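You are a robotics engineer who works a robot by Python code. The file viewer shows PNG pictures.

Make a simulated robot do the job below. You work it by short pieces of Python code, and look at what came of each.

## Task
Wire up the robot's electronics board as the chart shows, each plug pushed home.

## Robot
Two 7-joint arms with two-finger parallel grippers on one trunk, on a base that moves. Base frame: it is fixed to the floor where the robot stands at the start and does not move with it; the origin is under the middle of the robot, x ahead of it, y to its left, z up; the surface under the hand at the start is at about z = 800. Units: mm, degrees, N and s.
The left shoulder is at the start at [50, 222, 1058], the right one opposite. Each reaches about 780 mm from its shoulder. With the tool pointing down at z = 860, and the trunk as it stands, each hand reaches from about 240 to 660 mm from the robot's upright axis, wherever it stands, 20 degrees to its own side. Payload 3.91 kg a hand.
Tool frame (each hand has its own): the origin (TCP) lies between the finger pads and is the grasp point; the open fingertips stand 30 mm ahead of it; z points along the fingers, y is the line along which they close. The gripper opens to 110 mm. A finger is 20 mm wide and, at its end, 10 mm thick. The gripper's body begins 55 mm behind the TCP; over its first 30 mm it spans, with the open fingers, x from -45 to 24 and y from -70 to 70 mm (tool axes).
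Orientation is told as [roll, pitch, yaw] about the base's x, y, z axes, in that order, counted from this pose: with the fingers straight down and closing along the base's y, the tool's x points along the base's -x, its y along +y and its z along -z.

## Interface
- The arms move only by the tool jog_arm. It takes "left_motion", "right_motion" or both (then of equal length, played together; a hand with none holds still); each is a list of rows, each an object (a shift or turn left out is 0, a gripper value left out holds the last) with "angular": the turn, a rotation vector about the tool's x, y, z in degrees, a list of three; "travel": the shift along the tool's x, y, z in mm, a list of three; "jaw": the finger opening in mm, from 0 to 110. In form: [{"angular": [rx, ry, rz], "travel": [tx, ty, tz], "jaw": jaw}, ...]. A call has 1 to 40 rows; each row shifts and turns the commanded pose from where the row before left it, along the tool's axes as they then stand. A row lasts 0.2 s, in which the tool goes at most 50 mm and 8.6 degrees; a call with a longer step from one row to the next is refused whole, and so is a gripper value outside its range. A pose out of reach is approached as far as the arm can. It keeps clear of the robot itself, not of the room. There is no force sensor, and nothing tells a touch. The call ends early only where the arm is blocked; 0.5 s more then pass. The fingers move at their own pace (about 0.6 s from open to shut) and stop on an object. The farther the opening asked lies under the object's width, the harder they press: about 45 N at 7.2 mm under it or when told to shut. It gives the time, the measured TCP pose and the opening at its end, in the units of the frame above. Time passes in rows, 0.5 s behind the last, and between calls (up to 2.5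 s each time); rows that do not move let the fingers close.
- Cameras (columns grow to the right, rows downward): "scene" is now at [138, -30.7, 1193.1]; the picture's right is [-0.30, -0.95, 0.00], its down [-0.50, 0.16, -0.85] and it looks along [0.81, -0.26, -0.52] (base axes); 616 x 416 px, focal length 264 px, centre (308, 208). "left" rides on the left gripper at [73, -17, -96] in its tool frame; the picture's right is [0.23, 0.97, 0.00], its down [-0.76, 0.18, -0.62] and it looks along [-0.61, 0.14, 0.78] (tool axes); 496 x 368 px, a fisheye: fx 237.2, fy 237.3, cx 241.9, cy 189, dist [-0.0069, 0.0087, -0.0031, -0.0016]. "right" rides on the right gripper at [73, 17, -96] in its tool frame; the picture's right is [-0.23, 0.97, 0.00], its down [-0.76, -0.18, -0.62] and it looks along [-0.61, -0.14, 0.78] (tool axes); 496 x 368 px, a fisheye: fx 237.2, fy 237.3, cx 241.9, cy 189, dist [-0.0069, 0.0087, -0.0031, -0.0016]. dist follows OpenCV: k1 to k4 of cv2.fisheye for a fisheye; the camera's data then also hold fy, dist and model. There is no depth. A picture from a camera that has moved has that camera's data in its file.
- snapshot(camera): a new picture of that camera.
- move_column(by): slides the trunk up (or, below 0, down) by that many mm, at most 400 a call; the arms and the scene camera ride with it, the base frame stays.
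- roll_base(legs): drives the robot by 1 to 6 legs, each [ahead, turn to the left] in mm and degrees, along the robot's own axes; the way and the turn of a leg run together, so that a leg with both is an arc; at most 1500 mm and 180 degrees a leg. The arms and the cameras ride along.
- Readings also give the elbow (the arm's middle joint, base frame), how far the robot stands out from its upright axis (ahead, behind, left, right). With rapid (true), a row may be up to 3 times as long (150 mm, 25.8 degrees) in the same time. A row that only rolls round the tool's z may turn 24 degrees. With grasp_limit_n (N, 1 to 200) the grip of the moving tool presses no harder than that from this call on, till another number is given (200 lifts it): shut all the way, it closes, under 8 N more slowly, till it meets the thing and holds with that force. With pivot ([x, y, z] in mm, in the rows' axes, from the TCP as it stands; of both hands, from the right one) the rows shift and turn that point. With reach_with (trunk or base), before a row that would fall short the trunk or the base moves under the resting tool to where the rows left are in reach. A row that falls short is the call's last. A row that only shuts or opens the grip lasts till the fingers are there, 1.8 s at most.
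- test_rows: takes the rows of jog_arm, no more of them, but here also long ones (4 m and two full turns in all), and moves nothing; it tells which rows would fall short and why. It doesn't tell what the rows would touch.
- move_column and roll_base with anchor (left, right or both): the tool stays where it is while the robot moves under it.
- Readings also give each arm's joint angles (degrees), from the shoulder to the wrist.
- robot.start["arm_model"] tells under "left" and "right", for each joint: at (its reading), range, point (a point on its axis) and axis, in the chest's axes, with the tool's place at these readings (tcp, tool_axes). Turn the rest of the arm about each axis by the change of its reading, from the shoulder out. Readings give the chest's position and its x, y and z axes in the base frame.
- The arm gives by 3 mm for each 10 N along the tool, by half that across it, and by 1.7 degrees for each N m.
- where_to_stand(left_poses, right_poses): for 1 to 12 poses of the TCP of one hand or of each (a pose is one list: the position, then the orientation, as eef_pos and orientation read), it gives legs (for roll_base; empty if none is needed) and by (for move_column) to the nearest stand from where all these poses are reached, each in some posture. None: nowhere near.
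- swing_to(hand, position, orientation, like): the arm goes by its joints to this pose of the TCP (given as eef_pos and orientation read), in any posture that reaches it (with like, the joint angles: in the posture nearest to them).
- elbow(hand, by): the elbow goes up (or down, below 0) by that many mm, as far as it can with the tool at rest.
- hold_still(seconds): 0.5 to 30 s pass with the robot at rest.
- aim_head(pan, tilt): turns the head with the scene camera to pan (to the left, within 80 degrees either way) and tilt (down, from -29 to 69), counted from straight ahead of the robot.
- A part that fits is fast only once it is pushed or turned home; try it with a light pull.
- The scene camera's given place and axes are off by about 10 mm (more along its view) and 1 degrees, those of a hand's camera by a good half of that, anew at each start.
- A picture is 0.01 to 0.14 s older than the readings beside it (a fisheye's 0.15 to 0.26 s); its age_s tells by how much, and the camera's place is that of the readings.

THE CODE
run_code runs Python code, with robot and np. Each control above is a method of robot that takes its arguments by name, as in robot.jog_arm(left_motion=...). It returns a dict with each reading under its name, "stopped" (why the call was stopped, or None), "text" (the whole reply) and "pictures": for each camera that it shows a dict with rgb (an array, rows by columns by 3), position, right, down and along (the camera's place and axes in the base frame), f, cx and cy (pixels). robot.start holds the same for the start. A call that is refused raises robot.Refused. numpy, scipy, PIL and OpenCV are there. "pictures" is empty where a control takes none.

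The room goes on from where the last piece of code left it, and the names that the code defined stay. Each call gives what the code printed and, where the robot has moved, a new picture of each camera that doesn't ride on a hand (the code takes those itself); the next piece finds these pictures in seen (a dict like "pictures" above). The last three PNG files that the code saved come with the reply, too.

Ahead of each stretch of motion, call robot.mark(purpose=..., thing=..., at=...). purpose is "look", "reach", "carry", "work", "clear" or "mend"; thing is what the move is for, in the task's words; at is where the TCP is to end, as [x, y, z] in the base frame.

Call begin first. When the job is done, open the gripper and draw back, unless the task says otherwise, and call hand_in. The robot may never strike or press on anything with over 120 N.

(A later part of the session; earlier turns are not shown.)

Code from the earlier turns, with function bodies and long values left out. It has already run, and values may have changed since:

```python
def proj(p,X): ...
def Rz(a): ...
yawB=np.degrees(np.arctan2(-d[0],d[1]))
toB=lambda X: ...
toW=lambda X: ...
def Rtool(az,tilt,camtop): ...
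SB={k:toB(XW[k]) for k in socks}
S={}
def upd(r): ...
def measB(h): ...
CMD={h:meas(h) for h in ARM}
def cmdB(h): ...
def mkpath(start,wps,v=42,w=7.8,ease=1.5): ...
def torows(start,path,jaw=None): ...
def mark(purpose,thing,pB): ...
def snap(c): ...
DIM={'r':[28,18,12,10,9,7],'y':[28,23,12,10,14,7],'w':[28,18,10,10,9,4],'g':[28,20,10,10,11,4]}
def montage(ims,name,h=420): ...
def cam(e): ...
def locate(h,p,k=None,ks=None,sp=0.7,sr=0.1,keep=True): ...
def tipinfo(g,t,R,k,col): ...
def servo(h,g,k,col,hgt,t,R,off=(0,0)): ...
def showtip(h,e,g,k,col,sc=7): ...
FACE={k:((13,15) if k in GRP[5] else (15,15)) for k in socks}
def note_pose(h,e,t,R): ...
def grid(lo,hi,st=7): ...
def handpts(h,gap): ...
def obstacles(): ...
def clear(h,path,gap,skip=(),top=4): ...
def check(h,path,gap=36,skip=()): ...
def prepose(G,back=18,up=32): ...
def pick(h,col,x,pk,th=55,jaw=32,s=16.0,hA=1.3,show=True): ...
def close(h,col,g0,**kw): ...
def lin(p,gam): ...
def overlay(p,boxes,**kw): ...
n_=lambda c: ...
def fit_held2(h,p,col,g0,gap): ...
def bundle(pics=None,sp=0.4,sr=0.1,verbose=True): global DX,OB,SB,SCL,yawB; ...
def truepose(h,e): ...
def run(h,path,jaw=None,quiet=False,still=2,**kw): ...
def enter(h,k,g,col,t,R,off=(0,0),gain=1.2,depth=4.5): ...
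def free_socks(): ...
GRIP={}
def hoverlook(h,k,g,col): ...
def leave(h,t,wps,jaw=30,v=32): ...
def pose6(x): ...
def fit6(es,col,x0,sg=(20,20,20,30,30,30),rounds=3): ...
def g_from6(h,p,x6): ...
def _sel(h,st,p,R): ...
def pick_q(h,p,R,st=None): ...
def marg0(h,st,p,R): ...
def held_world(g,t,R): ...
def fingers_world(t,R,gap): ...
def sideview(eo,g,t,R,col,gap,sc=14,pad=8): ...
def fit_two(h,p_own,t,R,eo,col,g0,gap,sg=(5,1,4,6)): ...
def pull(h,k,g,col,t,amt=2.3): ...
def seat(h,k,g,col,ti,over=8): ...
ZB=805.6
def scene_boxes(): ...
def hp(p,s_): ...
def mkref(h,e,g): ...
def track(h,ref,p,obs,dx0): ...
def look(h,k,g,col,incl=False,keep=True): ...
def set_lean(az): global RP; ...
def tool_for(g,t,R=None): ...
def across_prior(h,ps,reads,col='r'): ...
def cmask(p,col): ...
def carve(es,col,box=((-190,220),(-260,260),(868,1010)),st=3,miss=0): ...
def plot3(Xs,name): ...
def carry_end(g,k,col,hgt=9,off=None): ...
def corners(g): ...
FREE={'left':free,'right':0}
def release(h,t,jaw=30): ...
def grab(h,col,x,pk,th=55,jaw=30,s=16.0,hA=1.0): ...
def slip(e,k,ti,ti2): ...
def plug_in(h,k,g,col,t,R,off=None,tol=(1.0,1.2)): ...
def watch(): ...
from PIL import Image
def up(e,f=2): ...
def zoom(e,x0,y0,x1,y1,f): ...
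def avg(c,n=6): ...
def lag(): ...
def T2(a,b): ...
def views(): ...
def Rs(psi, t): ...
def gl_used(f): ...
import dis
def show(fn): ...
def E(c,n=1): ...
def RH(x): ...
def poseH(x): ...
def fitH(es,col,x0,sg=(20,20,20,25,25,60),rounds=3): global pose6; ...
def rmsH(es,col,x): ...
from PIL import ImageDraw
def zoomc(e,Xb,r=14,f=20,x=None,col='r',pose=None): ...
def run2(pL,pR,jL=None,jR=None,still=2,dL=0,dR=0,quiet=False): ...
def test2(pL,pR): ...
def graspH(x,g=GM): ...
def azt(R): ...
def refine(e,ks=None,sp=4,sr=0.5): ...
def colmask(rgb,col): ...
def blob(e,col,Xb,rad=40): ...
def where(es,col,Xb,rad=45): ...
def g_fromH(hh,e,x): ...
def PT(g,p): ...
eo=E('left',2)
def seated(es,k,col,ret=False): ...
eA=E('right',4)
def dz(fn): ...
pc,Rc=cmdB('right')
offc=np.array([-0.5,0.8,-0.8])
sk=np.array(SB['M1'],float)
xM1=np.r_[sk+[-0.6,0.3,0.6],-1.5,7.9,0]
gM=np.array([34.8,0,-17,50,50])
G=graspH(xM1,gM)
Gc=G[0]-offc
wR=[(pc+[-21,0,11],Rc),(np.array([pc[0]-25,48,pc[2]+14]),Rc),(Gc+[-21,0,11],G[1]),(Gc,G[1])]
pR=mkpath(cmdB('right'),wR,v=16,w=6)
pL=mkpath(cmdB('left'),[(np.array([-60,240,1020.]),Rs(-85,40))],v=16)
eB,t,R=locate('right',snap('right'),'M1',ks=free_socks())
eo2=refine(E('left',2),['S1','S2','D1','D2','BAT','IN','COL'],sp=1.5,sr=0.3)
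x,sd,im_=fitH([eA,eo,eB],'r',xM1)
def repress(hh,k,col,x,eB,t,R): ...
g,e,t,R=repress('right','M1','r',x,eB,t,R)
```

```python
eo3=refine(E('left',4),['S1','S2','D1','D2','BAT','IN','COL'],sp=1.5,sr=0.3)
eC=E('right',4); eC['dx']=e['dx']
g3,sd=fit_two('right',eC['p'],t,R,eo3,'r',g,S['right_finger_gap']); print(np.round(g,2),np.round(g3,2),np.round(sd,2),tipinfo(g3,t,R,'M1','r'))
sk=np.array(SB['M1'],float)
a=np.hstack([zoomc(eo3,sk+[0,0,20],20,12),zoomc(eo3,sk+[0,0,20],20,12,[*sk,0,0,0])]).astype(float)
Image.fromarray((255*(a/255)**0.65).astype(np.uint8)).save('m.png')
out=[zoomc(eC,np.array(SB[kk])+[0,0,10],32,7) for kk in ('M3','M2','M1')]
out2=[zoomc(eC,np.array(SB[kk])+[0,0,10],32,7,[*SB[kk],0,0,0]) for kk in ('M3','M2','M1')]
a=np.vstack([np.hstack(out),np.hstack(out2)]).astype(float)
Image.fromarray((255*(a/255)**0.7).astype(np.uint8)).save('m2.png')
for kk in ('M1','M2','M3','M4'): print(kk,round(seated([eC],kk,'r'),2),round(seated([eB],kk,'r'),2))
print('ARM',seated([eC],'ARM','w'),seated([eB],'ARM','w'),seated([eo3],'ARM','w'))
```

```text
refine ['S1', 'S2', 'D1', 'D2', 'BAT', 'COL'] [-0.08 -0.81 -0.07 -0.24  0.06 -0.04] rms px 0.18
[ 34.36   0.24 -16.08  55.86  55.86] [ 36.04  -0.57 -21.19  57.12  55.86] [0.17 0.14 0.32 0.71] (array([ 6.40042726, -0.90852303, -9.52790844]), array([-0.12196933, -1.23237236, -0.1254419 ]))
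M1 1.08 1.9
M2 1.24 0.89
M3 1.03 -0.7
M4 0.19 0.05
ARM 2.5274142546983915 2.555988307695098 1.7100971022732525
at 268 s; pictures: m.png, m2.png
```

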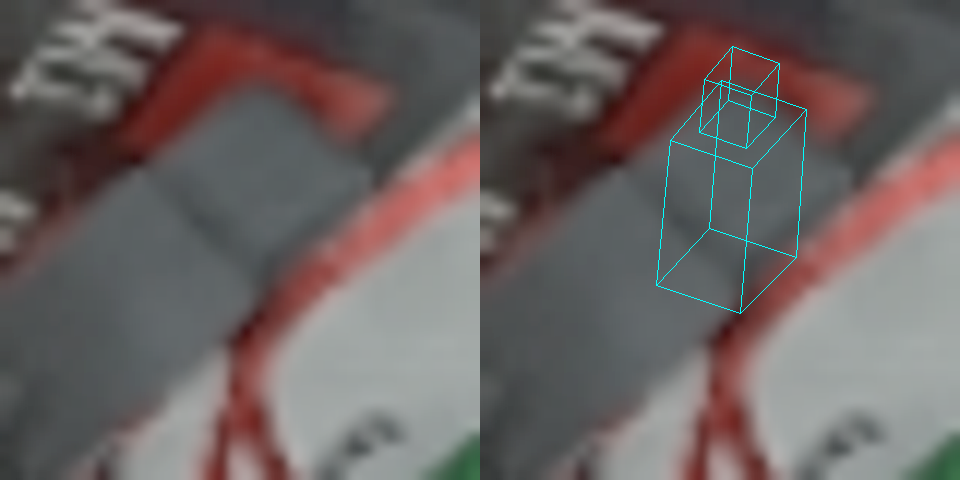

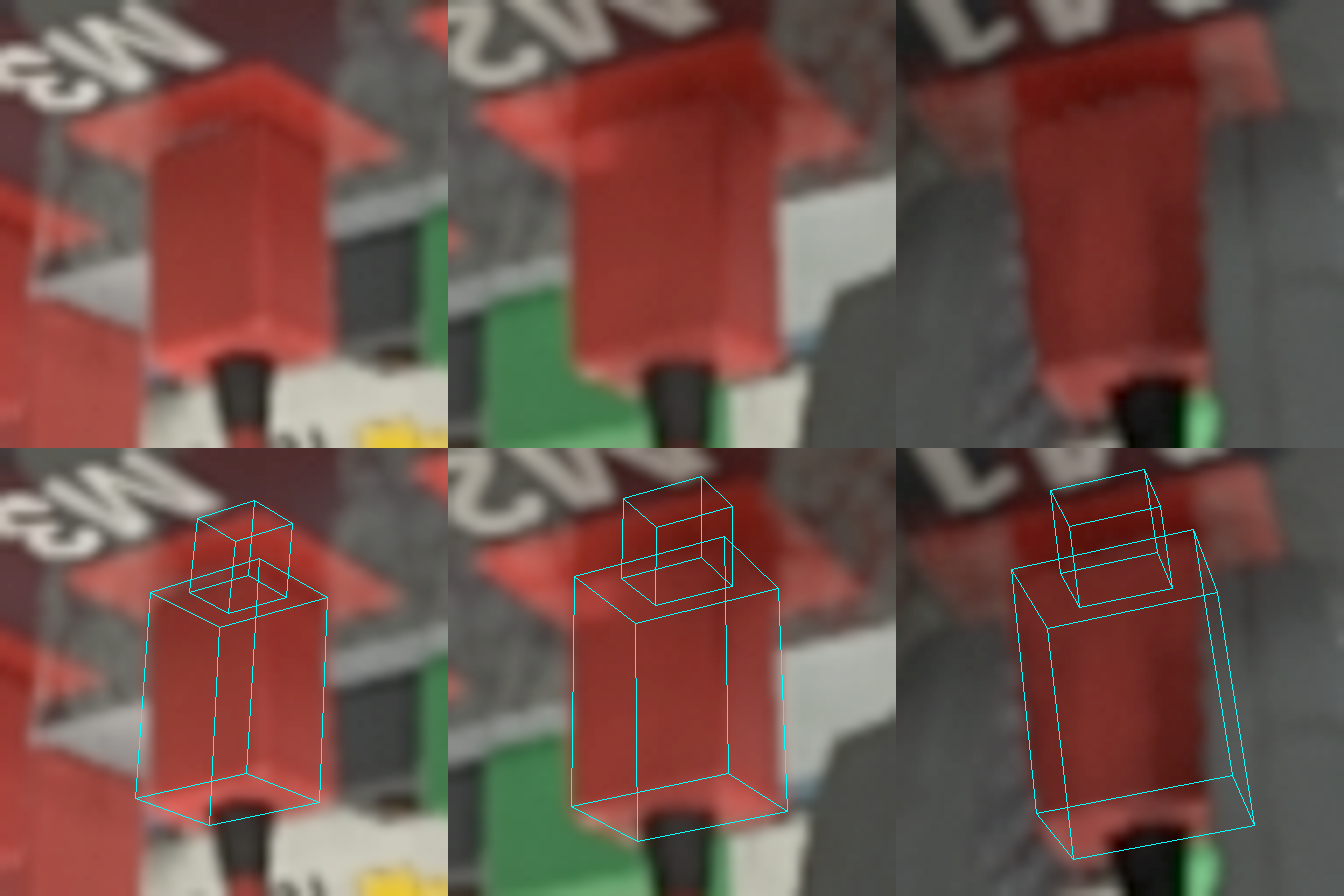

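```python
print({k_:np.round(v_,1).tolist() for k_,v_ in SB.items()}); print(FACE); print(ZB)
sk=np.array(SB['ARM'],float)
def outline(im,e_,Xb,r,f,pts,colr=(255,255,0)):
    cm=cam(e_); c=np.array(proj(cm,toW(np.array(Xb,float)))).ravel(); x0=int(c[0])-r; y0=int(c[1])-r
    I=Image.fromarray(im); dr=ImageDraw.Draw(I)
    uv=(np.array(proj(cm,np.array([toW(np.array(p_,float)) for p_ in pts])))-[x0-.5,y0-.5])*f
    dr.line([tuple(q) for q in uv]+[tuple(uv[0])],fill=colr); return np.array(I)
sq=lambda a,b,dz=0:[sk+[a*i,b*j,dz] for i,j in((1,1),(1,-1),(-1,-1),(-1,1))]
row=[]
for e_,r_,f_ in ((eC,42,8),(eo3,24,14)):
    a=zoomc(e_,sk+[0,0,6],r_,f_); b=zoomc(e_,sk+[0,0,6],r_,f_,[*sk,0,0,0],'w'); b=outline(b,e_,sk+[0,0,6],r_,f_,sq(15,15))
    row.append(np.vstack([a,b]))
Image.fromarray(np.hstack(row)).save('m.png')
x,sd,im_=fitH([eC,eB,eA,eo,eo3],'w',[*sk,0,0,0]); print((x-np.r_[sk,0,0,0]).round(1))
```

```text
{'FR': [-128.1, -167.8, 845.6], 'OUT': [-127.8, -104.7, 837.6], 'IN': [-127.7, -44.8, 837.6], 'BAT': [-127.7, 20.1, 837.5], 'FL': [-128.0, 167.8, 845.6], 'CLAW': [-0.2, -189.9, 837.7], 'PWR': [-27.0, -79.9, 837.6], 'D2': [-27.0, -39.9, 837.6], 'D1': [-27.0, 0.2, 837.6], 'S2': [-27.1, 40.2, 837.6], 'S1': [-27.1, 80.0, 837.6], 'M4': [26.7, -71.9, 837.6], 'M3': [27.0, -24.0, 837.6], 'M2': [26.8, 24.1, 837.6], 'M1': [26.9, 72.0, 837.6], 'ARM': [-0.2, 190.2, 837.7], 'RR': [128.0, -167.8, 845.6], 'RANGE': [132.7, -46.2, 835.6], 'COL': [132.9, 73.9, 835.6], 'RL': [128.1, 168.0, 845.6]}
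{'FR': (15, 15), 'OUT': (15, 15), 'IN': (15, 15), 'BAT': (15, 15), 'FL': (15, 15), 'CLAW': (15, 15), 'PWR': (13, 15), 'D2': (13, 15), 'D1': (13, 15), 'S2': (13, 15), 'S1': (13, 15), 'M4': (13, 15), 'M3': (13, 15), 'M2': (13, 15), 'M1': (13, 15), 'ARM': (15, 15), 'RR': (15, 15), 'RANGE': (15, 15), 'COL': (15, 15), 'RL': (15, 15)}
805.6
[ 1.4  1.7  2.4  2.9 -1.1 -1. ]
at 268 s; pictures: m.png
```

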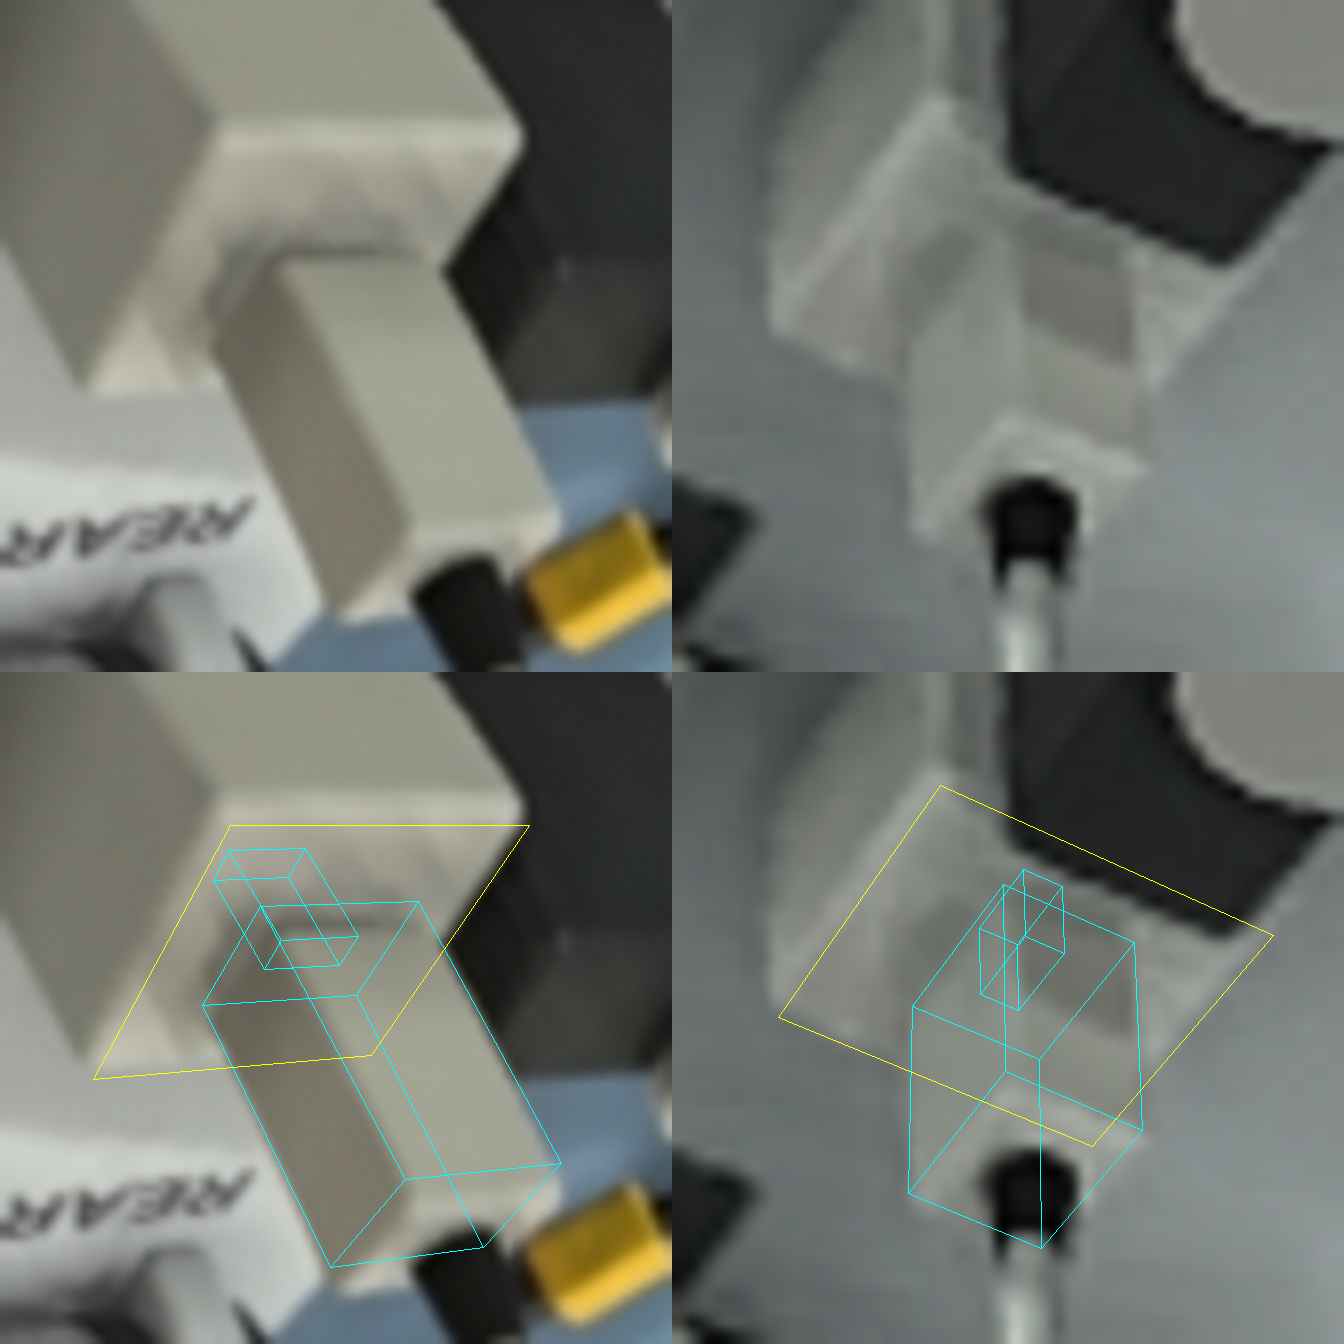

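```python
h='right'
sk=np.array(SB['M3'],float)
xM3,sd,im_=fitH([eA,eB,eC],'r',[*sk,0,0,0]); print((xM3-np.r_[sk,0,0,0]).round(1))
mark('clear','red plug in M1',cmdB('right')[0]+[-22,0,10])
release('right',t,30)
pc,Rc=cmdB('right')
offc=np.array([-0.8,-0.3,-1.0])
G=graspH([*(sk+[0,0.3,0.6]),0,0,0],np.array([34.8,0.4,-17,55,55])); Gc=G[0]-offc
wR=[(pc+[-21,0,11],Rc),(np.array([pc[0]-27,48,pc[2]+15]),G[1]),(np.array([Gc[0]-27,0,Gc[2]+15]),G[1]),(Gc+[-21,0,11],G[1]),(Gc,G[1])]
pR=mkpath(cmdB('right'),wR,v=20,w=6)
check('right',pR,gap=30,skip=('M3','M1','plugM3','plugM1'))
mark('mend','red plug in M3, pulled askew',Gc)
run('right',pR)
eD,t,R=locate('right',snap('right'),'M3',ks=free_socks())
x,sd,im_=fitH([eA,eB,eC,eD],'r',xM3); print((x-np.r_[sk,0,0,0]).round(1), g_fromH('right',eD,x), t-cmdB('right')[0])
Image.fromarray(up(eD['p'],2)).save('a_right.png')
Image.fromarray(np.hstack([zoomc(eD,sk+[0,0,12],45,6),zoomc(eD,sk+[0,0,12],45,6,x)])).save('m.png')
```

```text
[-2.8  3.8  1.8 -0.6  2.6  7.9]
9 rows; margin 25 | every row is in reach | [('finger', 'hub', 6.7, 8), ('finger', 'plugM2', 10.2, 2), ('finger', 'plugM4', 14.3, 8), ('finger', 'board', 38.7, 8)]
right at [  9.8 -23.5 871.3] err [-1.   0.3 -2.7] [-0.2  0.4 -0.3] gap 30.7 q [62, 20, -93, 104, 26, -84, 90] zc 1201.6
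[-0.6  1.6  1.3 -3.7  0.6 -0.8] (array([ 33.47013285,   1.39145077, -16.87724778,  54.73302164,  54.73302164]), array([0.71568826, 0.02190551, 3.50623376])) [-0.97784557  0.12963637 -1.44603249]
at 271 s; pictures: scene, a_right.png, m.png
```

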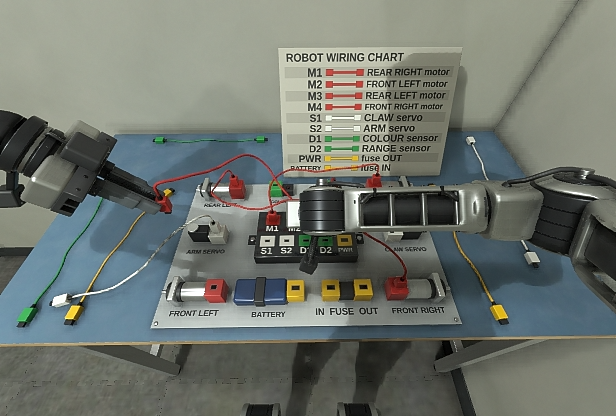

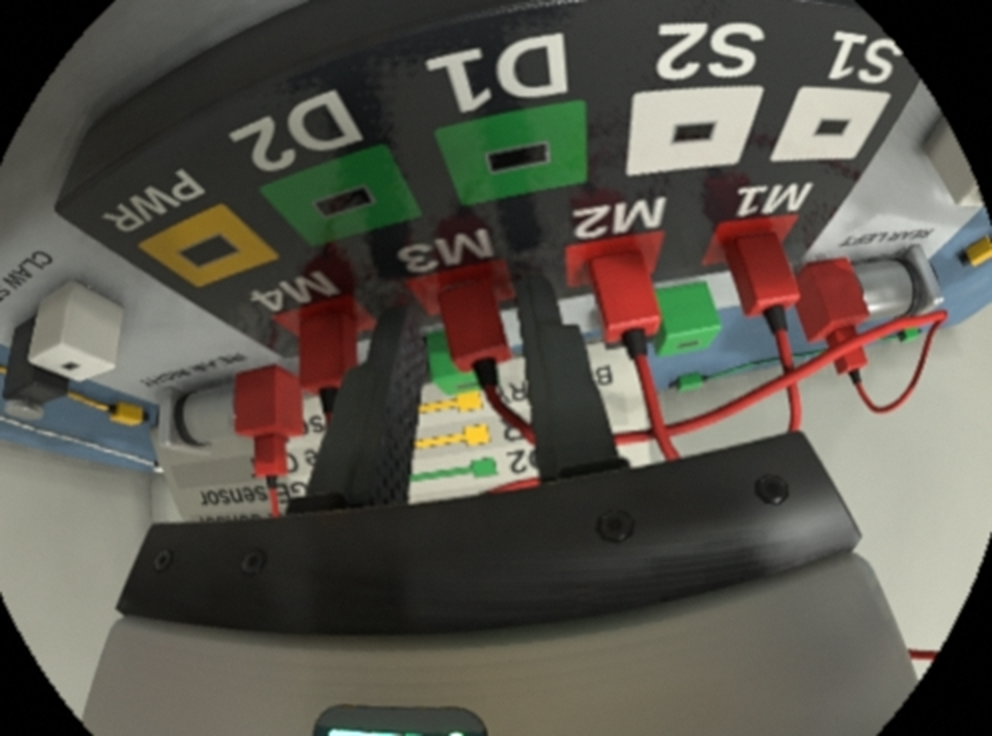

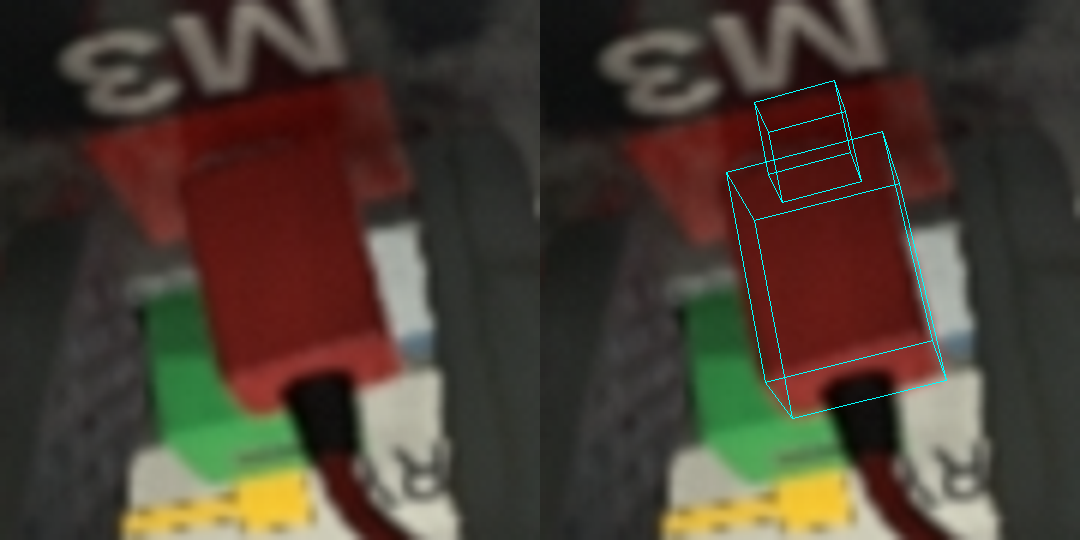

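```python
x_=x.copy(); x_[1]-=0.9
mark('mend','red plug in M3, pulled askew',cmdB('right')[0]-[0,0,1.5])
g,e,t,R=repress('right','M3','r',x_,eD,t,R)
eE=E('right',3); eE['dx']=e['dx']
for kk in ('M1','M2','M3','M4'): print(kk,round(seated([eE],kk,'r'),2),round(seated([eD],kk,'r'),2))
```

```text
gap 15.6 [ 33.5   0.4 -16.9  54.7  54.7] [ 32.8   0.4 -16.9  54.7  54.7]
 tip [-1.17  0.54 -7.1 ] rot [-0.3  0.6  0.4] n 7 trk -1 lag [-1.4  0.  -1.7]
 tip [-1.04  0.53 -8.43] rot [ 0.2 -0.3 -0.1] n 7 trk 0.96 lag [-2.7  0.4  5.7]
 tip [-1.11  0.47 -8.4 ] rot [-0.   0.4 -0. ] n 7 trk 0.99 lag [-2.2  0.5 -3.5]
slip -0.01
M1 0.24 0.25
M2 1.05 0.94
M3 0.32 0.38
M4 0.37 -0.1
at 275 s; pictures: scene, a.png
```

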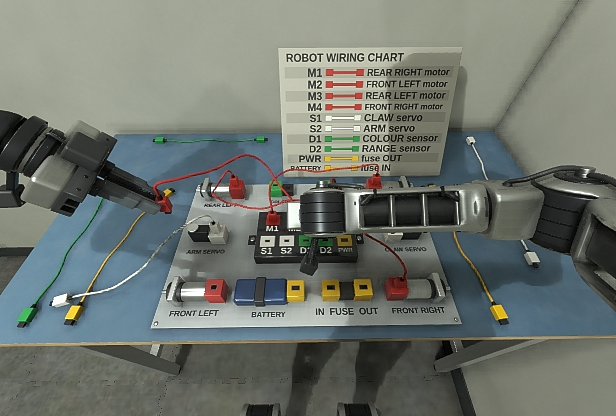

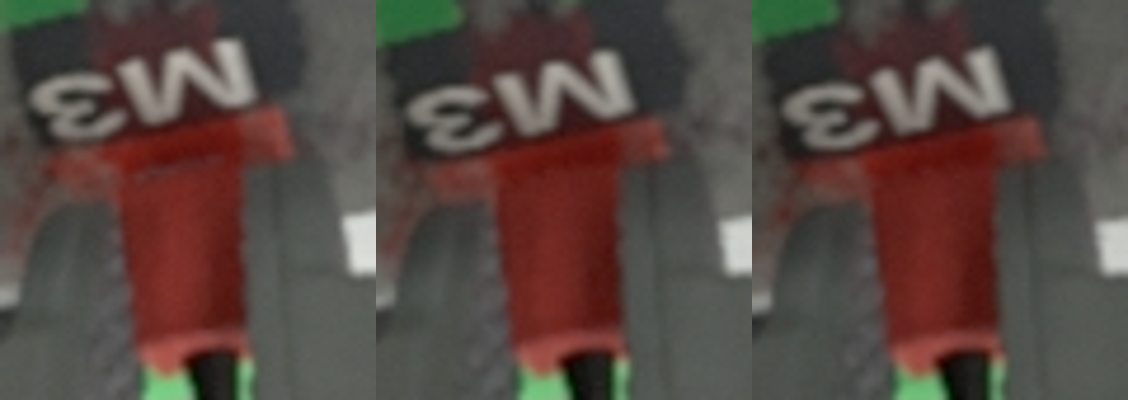

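```python
for kk,es_ in (('M2',[eB,eC,eD,eE]),('M4',[eA,eB,eC]),('M1',[eD,eE])):
    sk=np.array(SB[kk],float); x,sd,im_=fitH(es_,'r',[*sk,0,0,0],sg=(1,1,5,10,10,3)); print(kk,(x-np.r_[sk,0,0,0]).round(1))
out=[zoomc(eE,np.array(SB[kk])+[0,0,10],32,7) for kk in ('M4','M2','M1')]
out2=[zoomc(eE,np.array(SB[kk])+[0,0,10],32,7,[*SB[kk],0,0,0]) for kk in ('M4','M2','M1')]
a=np.vstack([np.hstack(out),np.hstack(out2)]).astype(float)
Image.fromarray((255*(a/255)**0.7).astype(np.uint8)).save('m2.png')
```

```text
M2 [-0.2  0.2  0.9  0.4  1.3 -1. ]
M4 [-0.5  0.2  0.1  1.   4.2  1. ]
M1 [ 0.6  0.6  0.6  2.5 -1.9 -1.4]
at 275 s; pictures: m2.png
```

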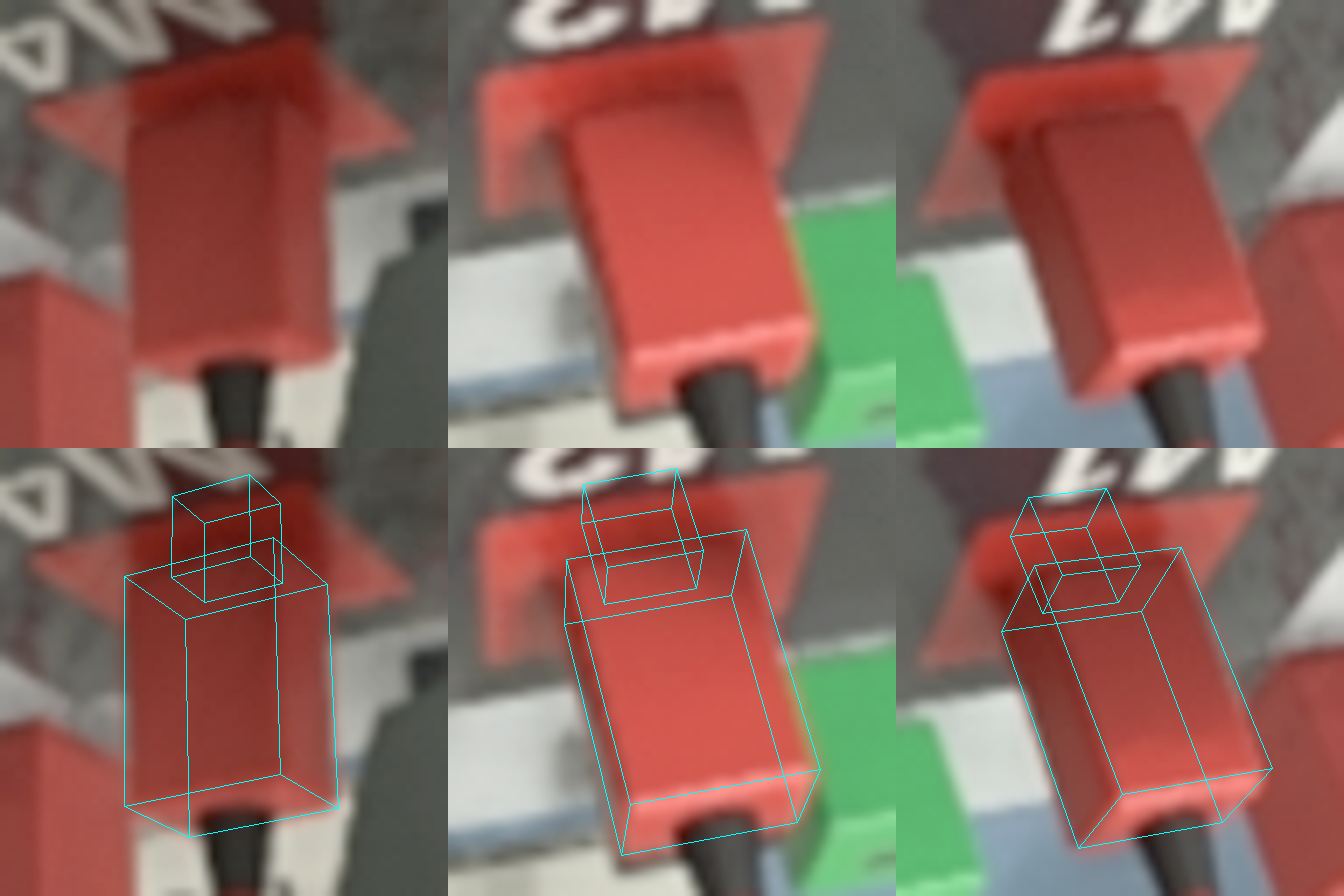

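```python
def repress(hh,k,col,x,eB,t,R,over=11,dopull=True):
    g=g_fromH(hh,eB,x)[0]; pc,Rc=cmdB(hh)
    fr=(t-pc)[2]; FREE[hh]=fr
    dy=(g[1]-0.45)*R[:,1]
    n=(pc+dy,Rc)
    upd(robot.jog_arm(**{hh+'_motion':torows(cmdB(hh),[n],0)+[{'jaw':0.0},{'jaw':0.0},{'jaw':0.0}]}))
    CMD[hh]=(toW(n[0]),Rz(yawB)@n[1])
    p_=snap(hh); g[1]=0.45
    g2,im0=fit_held2(hh,p_,col,g,S[hh+'_finger_gap']); print('gap',S[hh+'_finger_gap'],np.round(g,1),np.round(g2,1))
    g=np.array(g2)
    e,t,R,ti=look(hh,k,g,col,incl=True); ims=[showtip(hh,e,g,k,col)[0]]
    pc,Rc=cmdB(hh); p_,R_=servo(hh,g,k,col,ti[2],t,R,ti[:2]*0.6)
    p_=p_.copy(); p_[2]=pc[2]
    dzz=ti[2]+DIM[col][3]-((t-pc)[2])+fr+over
    run(hh,[(pc+(p_-pc)*0.6+[0,0,-dzz*0.4],R_),(p_+[0,0,-dzz*0.75],R_),(p_+[0,0,-dzz],R_)],quiet=True)
    e,t,R,ti=look(hh,k,g,col); ims.append(showtip(hh,e,g,k,col)[0])
    e,t,R,ti2=pull(hh,k,g,col,t,amt=(2.0 if dopull else 0)-fr); ims.append(showtip(hh,e,g,k,col)[0])
    sl=slip(e,k,ti,ti2); print('slip',round(sl,2)); montage(ims,'a.png',400)
    return g,e,t,R
h='right'
sk=np.array(SB['M2'],float)
mark('clear','red plug in M3',cmdB('right')[0]+[-22,0,10])
release('right',t,30)
pc,Rc=cmdB('right')
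offc=np.array([-0.8,-0.3,-1.2])
xM2=np.r_[sk+[-0.1,0.1,0.8],0,1.0,0]
G=graspH(xM2,np.array([34.8,0.4,-17,55,55])); Gc=G[0]-offc
wR=[(pc+[-21,0,11],Rc),(np.array([pc[0]-25,0,pc[2]+14]),G[1]),(Gc+[-21,0,11],G[1]),(Gc,G[1])]
pR=mkpath(cmdB('right'),wR,v=17,w=6)
check('right',pR,gap=30,skip=('M3','M2','plugM3','plugM2'))
mark('mend','red plug in M2, not quite home',Gc)
run('right',pR)
eF,t,R=locate('right',snap('right'),'M2',ks=free_socks())
gq=g_fromH('right',eF,xM2)[0]; print(gq.round(1))
assert abs(gq[1])<3 and 32<gq[0]<38
g,e,t,R=repress('right','M2','r',xM2,eF,t,R)
eG=E('right',3); eG['dx']=e['dx']
for kk in ('M1','M2','M3','M4'): print(kk,round(seated([eG],kk,'r'),2),round(seated([eF],kk,'r'),2))
```

```text
8 rows; margin 33 | every row is in reach | [('finger', 'hub', 7.2, 7), ('finger', 'plugM1', 14.4, 7), ('finger', 'plugM4', 14.5, 0), ('finger', 'board', 39.2, 7)]
right at [ 11.2  24.6 873.5] err [ 0.1  0.4 -1.2] [-0.3  0.3  0.1] gap 30.9 q [62, 10, -93, 96, 28, -85, 91] zc 1204.8
[ 34.3   0.3 -16.9  55.4  55.4]
gap 15.7 [ 34.3   0.4 -16.9  55.4  55.4] [ 35.    0.4 -16.9  55.4  55.4]
 tip [-0.38  0.27 -8.15] rot [-0.4  0.9  0.1] n 7 trk -1 lag [-0.9  0.3 -1.1]
 tip [-0.24  0.25 -8.4 ] rot [ 0. -1. -0.] n 7 trk 0.92 lag [-1.6  0.4  9.1]
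 tip [-0.36  0.21 -8.3 ] rot [0.1 0.  0.1] n 7 trk 0.98 lag [-1.   0.3 -3.4]
slip 0.04
M1 0.38 0.26
M2 0.64 0.77
M3 -0.05 -0.33
M4 0.28 0.17
at 282 s; pictures: scene, a.png
```

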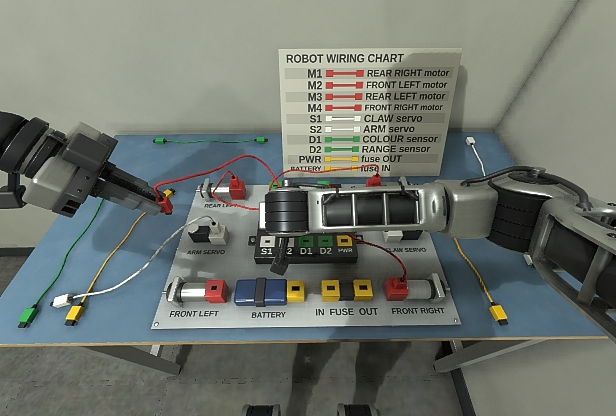

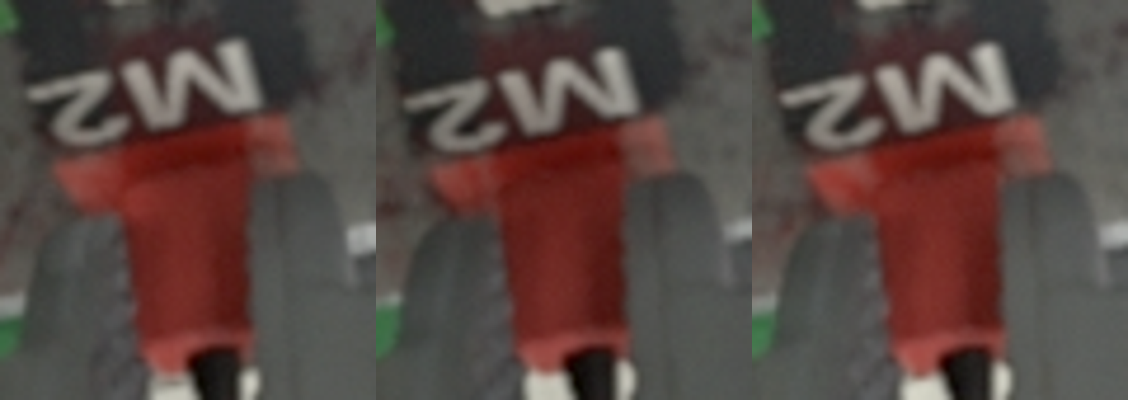

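```python
h='right'
mark('clear','red plug in M2',[-50,-50,1030])
release('right',t,30)
pc,Rc=cmdB('right')
wR=[(pc+[-16,0,20],Rc),(pc+[-34,0,65],Rtool(3,30,False)),(np.array([-35,0,1010.]),Rtool(10,32,False)),(np.array([-20,-70,1060.]),Rtool(25,40,False))]
pR=mkpath(cmdB('right'),wR,v=30,w=6)
check('right',pR,gap=30,skip=('M2','plugM2'))
h='left'; set_lean(-90)
gL=np.array(GRIP['left']['g'],float)
g_,im0=fit_held2('left',snap('left'),'rs',gL,S['left_finger_gap']); print(gL,np.round(g_,2)); gL=np.array(g_)
sk=np.array(SB['FL'],float); offL=np.array([0,0,2.3])
wL=[PT(gL,(-115,185,930)),PT(gL,sk+[0,0,8.8+30]),PT(gL,sk+[0,0,8.8+10])]
wL=[(p_-offL,R_) for p_,R_ in wL]
pL=mkpath(cmdB('left'),wL,v=24,w=6)
check('left',pL,gap=12,skip=('FL',))
print(len(pL),len(pR),test2([cmdB('left')]*5+pL,pR))
print(clear('left',[PT(gL,sk)],12,skip=('FL',)))
```

```text
10 rows; margin 12 | every row is in reach | [('finger', 'plugM3', 14.6, 0), ('finger', 'plugM1', 15.2, 0), ('finger', 'hub', 15.4, 0), ('finger', 'board', 47.4, 0)]
[ 32.19616292   0.56468751 -28.34441906  41.2         41.2       ] [ 32.03   0.59 -28.34  41.2   41.2 ]
9 rows; margin 23 | every row is in reach | [('finger', 'FLm', 21.9, 8), ('finger', 'FLb', 48.6, 8), ('finger', 'bat', 56.9, 8), ('body', 'FLb', 59.3, 8)]
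9 10 every row is in reach
[('finger', 'FLm', 5.4, 0), ('finger', 'FLb', 36.2, 0), ('body', 'FLb', 42.8, 0), ('finger', 'board', 45.4, 0)]
at 283 s; pictures: scene
```

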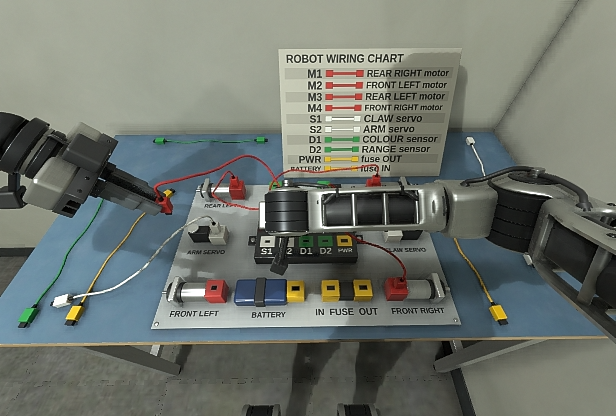

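```python
mark('carry','red plug for FRONT LEFT',wL[-1][0])
run2(pL,pR,dL=6)
h='left'; col='rs'; g=gL
e,t,R,ti=hoverlook('left','FL',g,'rs')
sF=refine(E('scene',4),['FL','S1','S2','D1','D2','BAT','IN','OUT','PWR'])
g2,sd=fit_two('left',e['p'],t,R,sF,'rs',g,S['left_finger_gap']); print(np.round(g,2),np.round(g2,2),np.round(sd,2)); print(tipinfo(g2,t,R,'FL','rs'))
sv=[sideview(sF,g,t,R,'rs',12),sideview(sF,g2,t,R,'rs',12)]
flat_=[]
for s_ in sv: flat_+= list(s_) if isinstance(s_,(list,tuple)) else [s_]
montage(flat_,'m.png',400)
Image.fromarray(up(e['p'],2)).save('a_left.png')
```

```text
left at [-131.8  194.9  898.8] err [-3.2 -1.2  4.6] [-0.   0.7 -0.2] gap 12.0 q [72, 78, -109, 119, 126, -37, -85]
right at [ -20.9  -69.4 1059.3] err [-0.9  0.6 -0.7] [-0.1  0.3  0.2] gap 30.8 q [75, 40, -74, 132, 50, -84, 63]
 tip [-4.22 -0.55 12.36] rot [ 0.   0.7 -0.2] n 3 trk -1 lag [-3.7 -0.6  4.7]
  seen ['D2', 'S2', 'S1']
refine ['S1', 'S2', 'D1', 'D2', 'BAT', 'IN', 'OUT', 'PWR'] [ 1.46 -0.22  1.5  -0.05 -0.15  0.06] rms px 0.16
[ 32.03   0.59 -28.34  41.2   41.2 ] [ 31.44   0.51 -30.73  50.85  41.2 ] [0.15 0.08 0.15 0.43]
(array([-4.30886129, -4.41270462, 13.07165428]), array([-9.61286225,  0.66498725, -0.11472525]))
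at 286 s; pictures: scene, a.png, m.png, a_left.png
```

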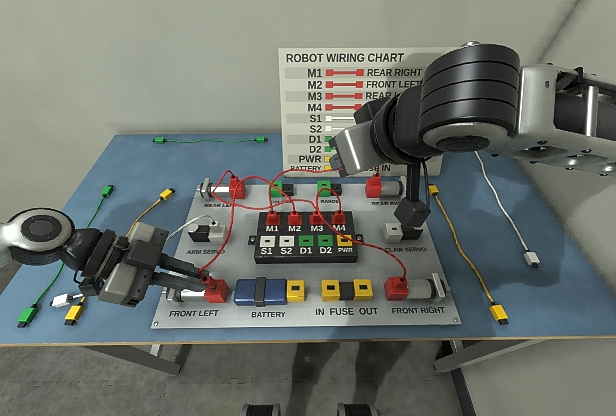

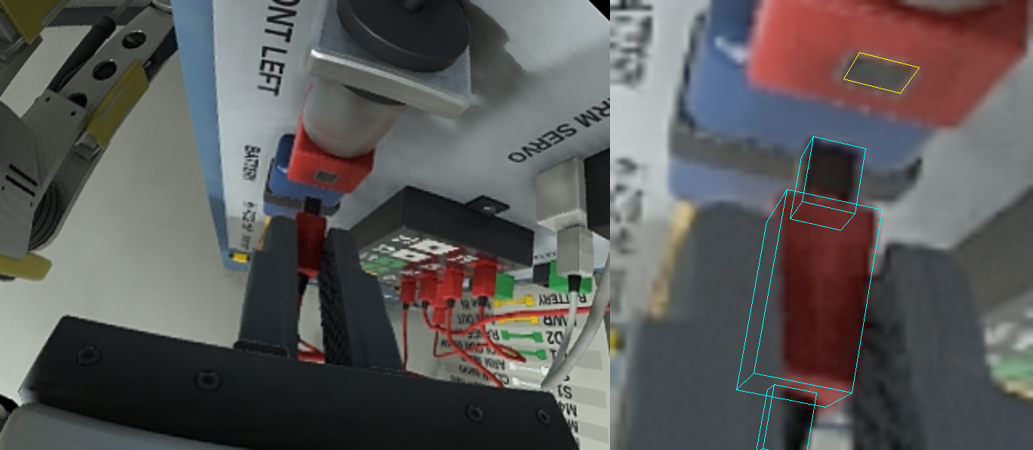

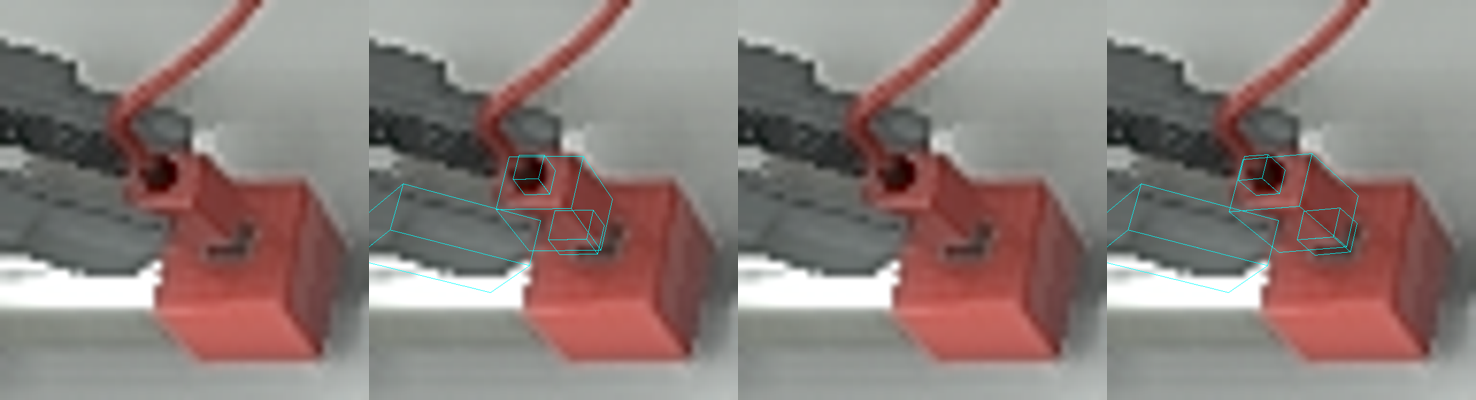

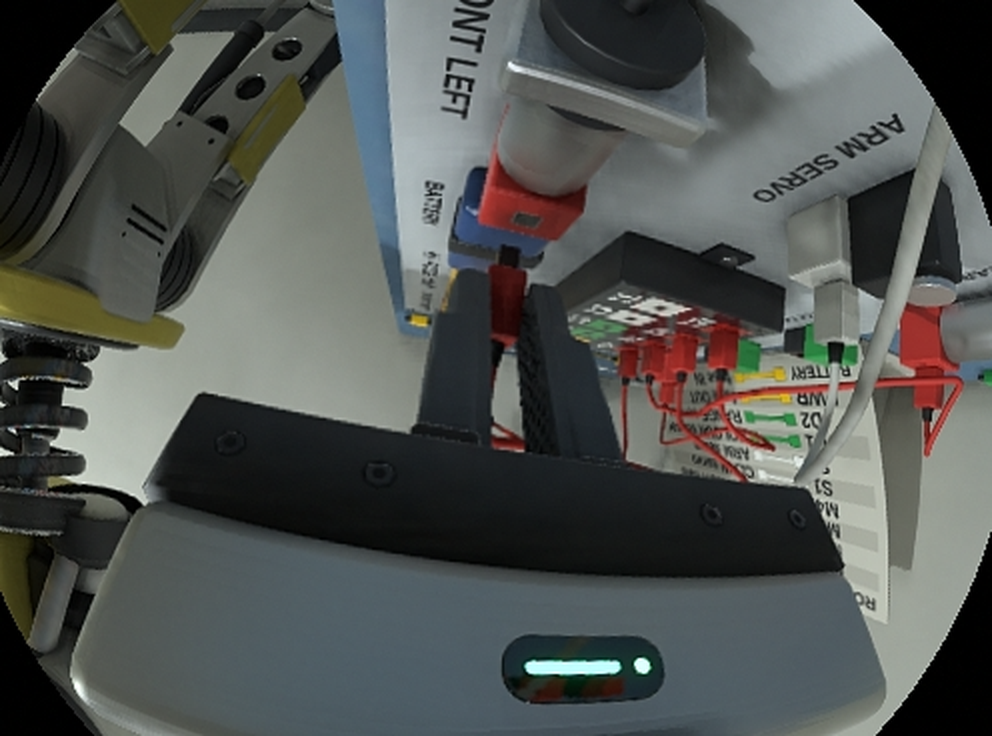

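```python
def hw(g,t,R): return held_world(g,t,R)
Xc=sk+[-4,0,30]
a=np.hstack([zoomc(sF,Xc,14,16),zoomc(sF,Xc,14,16,pose=hw(g,t,R),col='rs'),zoomc(sF,Xc,14,16,pose=hw(g2,t,R),col='rs')])
a=np.hstack([outline(a[:,i*448:(i+1)*448],sF,Xc,14,16,[sk+[15*i_,15*j_,0] for i_,j_ in((1,1),(1,-1),(-1,-1),(-1,1))]) if i else a[:,:448] for i in range(3)])
eo_=E('left',4); eo_['dx']=e['dx']
b=np.hstack([zoomc(eo_,Xc,32,7),zoomc(eo_,Xc,32,7,pose=hw(g,t,R),col='rs'),zoomc(eo_,Xc,32,7,pose=hw(g2,t,R),col='rs')])
b=(255*(b/255.)**0.6).astype(np.uint8)
Image.fromarray(np.vstack([a,b])).save('m.png')
Image.fromarray(up(snap('right'),2)).save('a_right.png')
```

```text
at 286 s; pictures: m.png, a_right.png
```

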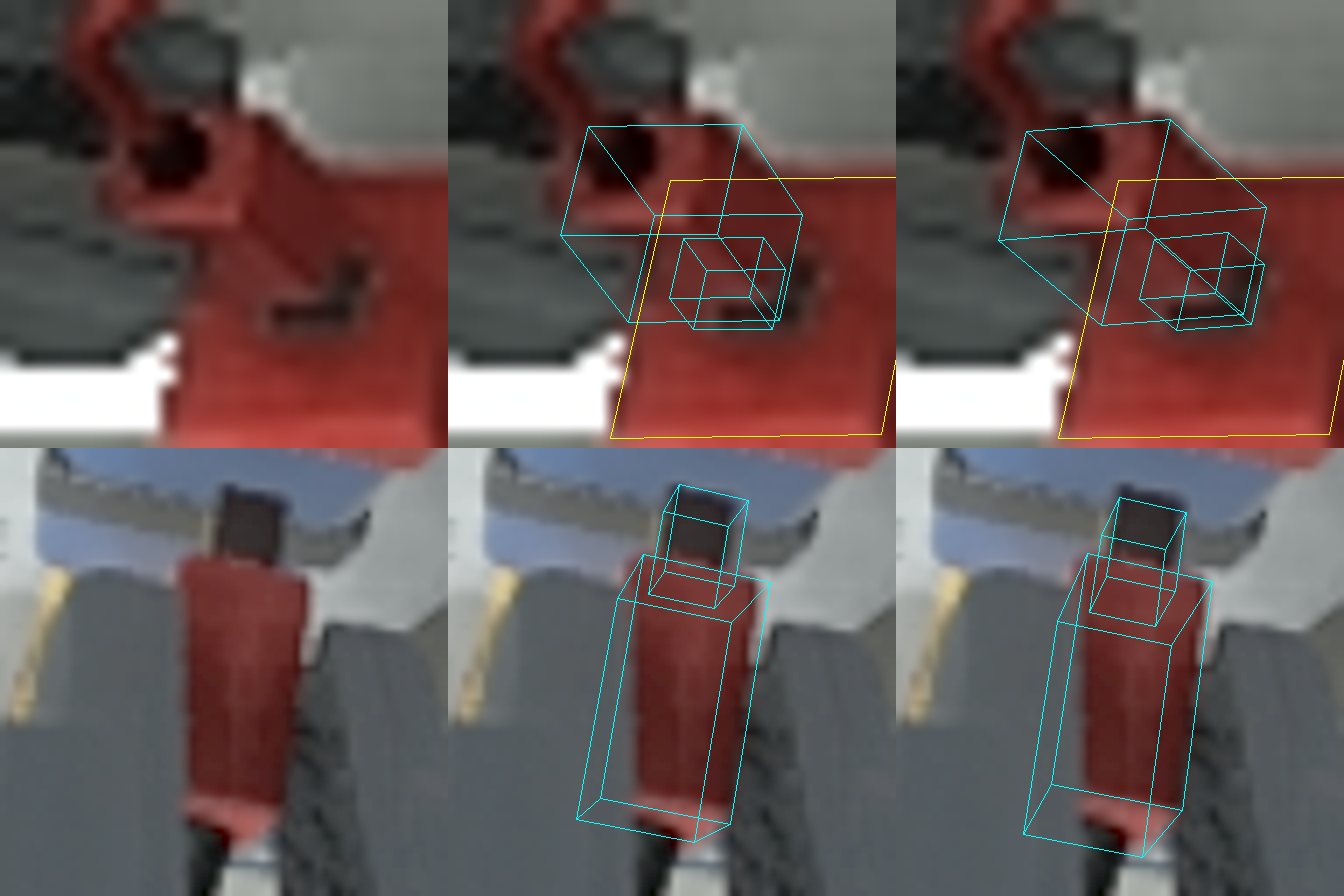

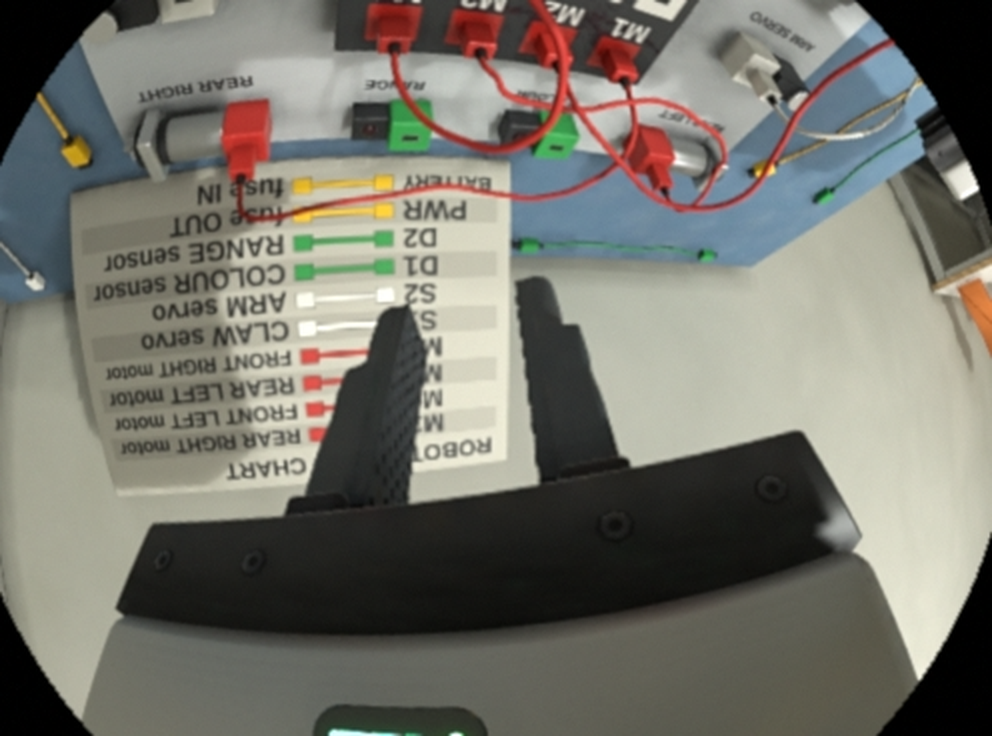

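```python
def zoomc(e,Xb,r=14,f=20,x=None,col='r',pose=None):
    cm=cam(e); c=np.array(proj(cm,toW(np.array(Xb,float)))).ravel(); x0=int(c[0])-r; y0=int(c[1])-r
    im=Image.fromarray(e['p']['rgb']).crop((x0,y0,x0+2*r,y0+2*r)).resize((2*r*f,2*r*f),Image.BICUBIC)
    if x is not None or pose is not None:
        t_,R_=poseH(x) if pose is None else pose
        dr=ImageDraw.Draw(im); dm=DIM[col]
        for lo,hi in [((-dm[0],-dm[1]/2,-dm[2]/2),(0,dm[1]/2,dm[2]/2)),((0,-dm[4]/2,-dm[5]/2),(dm[3],dm[4]/2,dm[5]/2))]:
            P_=np.array([[a,b,c_] for a in (lo[0],hi[0]) for b in (lo[1],hi[1]) for c_ in (lo[2],hi[2])])
            uv=(np.array(proj(cm,P_@R_.T+t_))-[x0,y0])*f
            for i in range(8):
                for b in (1,2,4):
                    if not i&b: dr.line([tuple(uv[i]),tuple(uv[i|b])],fill=(0,255,255))
    return np.array(im)
def outline(im,e_,Xb,r,f,pts,colr=(255,255,0)):
    cm=cam(e_); c=np.array(proj(cm,toW(np.array(Xb,float)))).ravel(); x0=int(c[0])-r; y0=int(c[1])-r
    I=Image.fromarray(np.ascontiguousarray(im)); dr=ImageDraw.Draw(I)
    uv=(np.array(proj(cm,np.array([toW(np.array(p_,float)) for p_ in pts])))-[x0,y0])*f
    dr.line([tuple(q) for q in uv]+[tuple(uv[0])],fill=colr); return np.array(I)
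w=PT(g,(-125,150,1020)); path=mkpath(cmdB('left'),[w],v=30); check('left',path,gap=12)
mark('look','red plug for FRONT LEFT',w[0])
run('left',path)
eL2,t,R=locate('left',snap('left'),'S1',ks=['S1','S2','D1','D2','PWR','BAT','IN','OUT','FL'])
print(list(eL2['obs']),t-measB('left')[0])
sG=refine(E('scene',4),['FL','S1','S2','D1','D2','BAT','IN','OUT','PWR','CLAW'])
g3,sd=fit_two('left',eL2['p'],t,R,sG,'rs',[*g[:3],45,g[4]],S['left_finger_gap']); print(np.round(g,2),np.round(g2,2),np.round(g3,2),np.round(sd,2))
Xc=toB(hw(g3,t,R)[0])+[0,0,10]
a=np.hstack([zoomc(sG,Xc,16,14),zoomc(sG,Xc,16,14,pose=hw(g,t,R),col='rs'),zoomc(sG,Xc,16,14,pose=hw(g3,t,R),col='rs')])
Image.fromarray(a).save('m.png')
```

```text
7 rows; margin 13 | every row is in reach | [('finger', 'FLm', 33.6, 0), ('finger', 'FLb', 58.3, 0), ('finger', 'bat', 63.9, 0), ('cam', 'FLm', 70.1, 0)]
left at [-124.8  176.5 1055.9] err [ 0.7 -1.8  3.9] [ 0.1  0.6 -0.1] gap 12.0 q [88, 85, -92, 131, 126, -55, -57] zc 1203.1
['S1', 'S2', 'D1', 'D2', 'PWR', 'BAT', 'IN', 'OUT'] [-0.74203665  0.04147944  0.28949542]
refine ['FL', 'S1', 'S2', 'D1', 'D2', 'BAT', 'IN', 'OUT', 'PWR', 'CLAW'] [-0.44  0.68  0.89  0.06  0.03 -0.07] rms px 0.17
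[ 32.03   0.59 -28.34  41.2   41.2 ] [ 31.44   0.51 -30.73  50.85  41.2 ] [ 31.15   0.1  -29.12  48.29  41.2 ] [0.09 0.06 0.08 0.21]
at 288 s; pictures: scene, m.png
```

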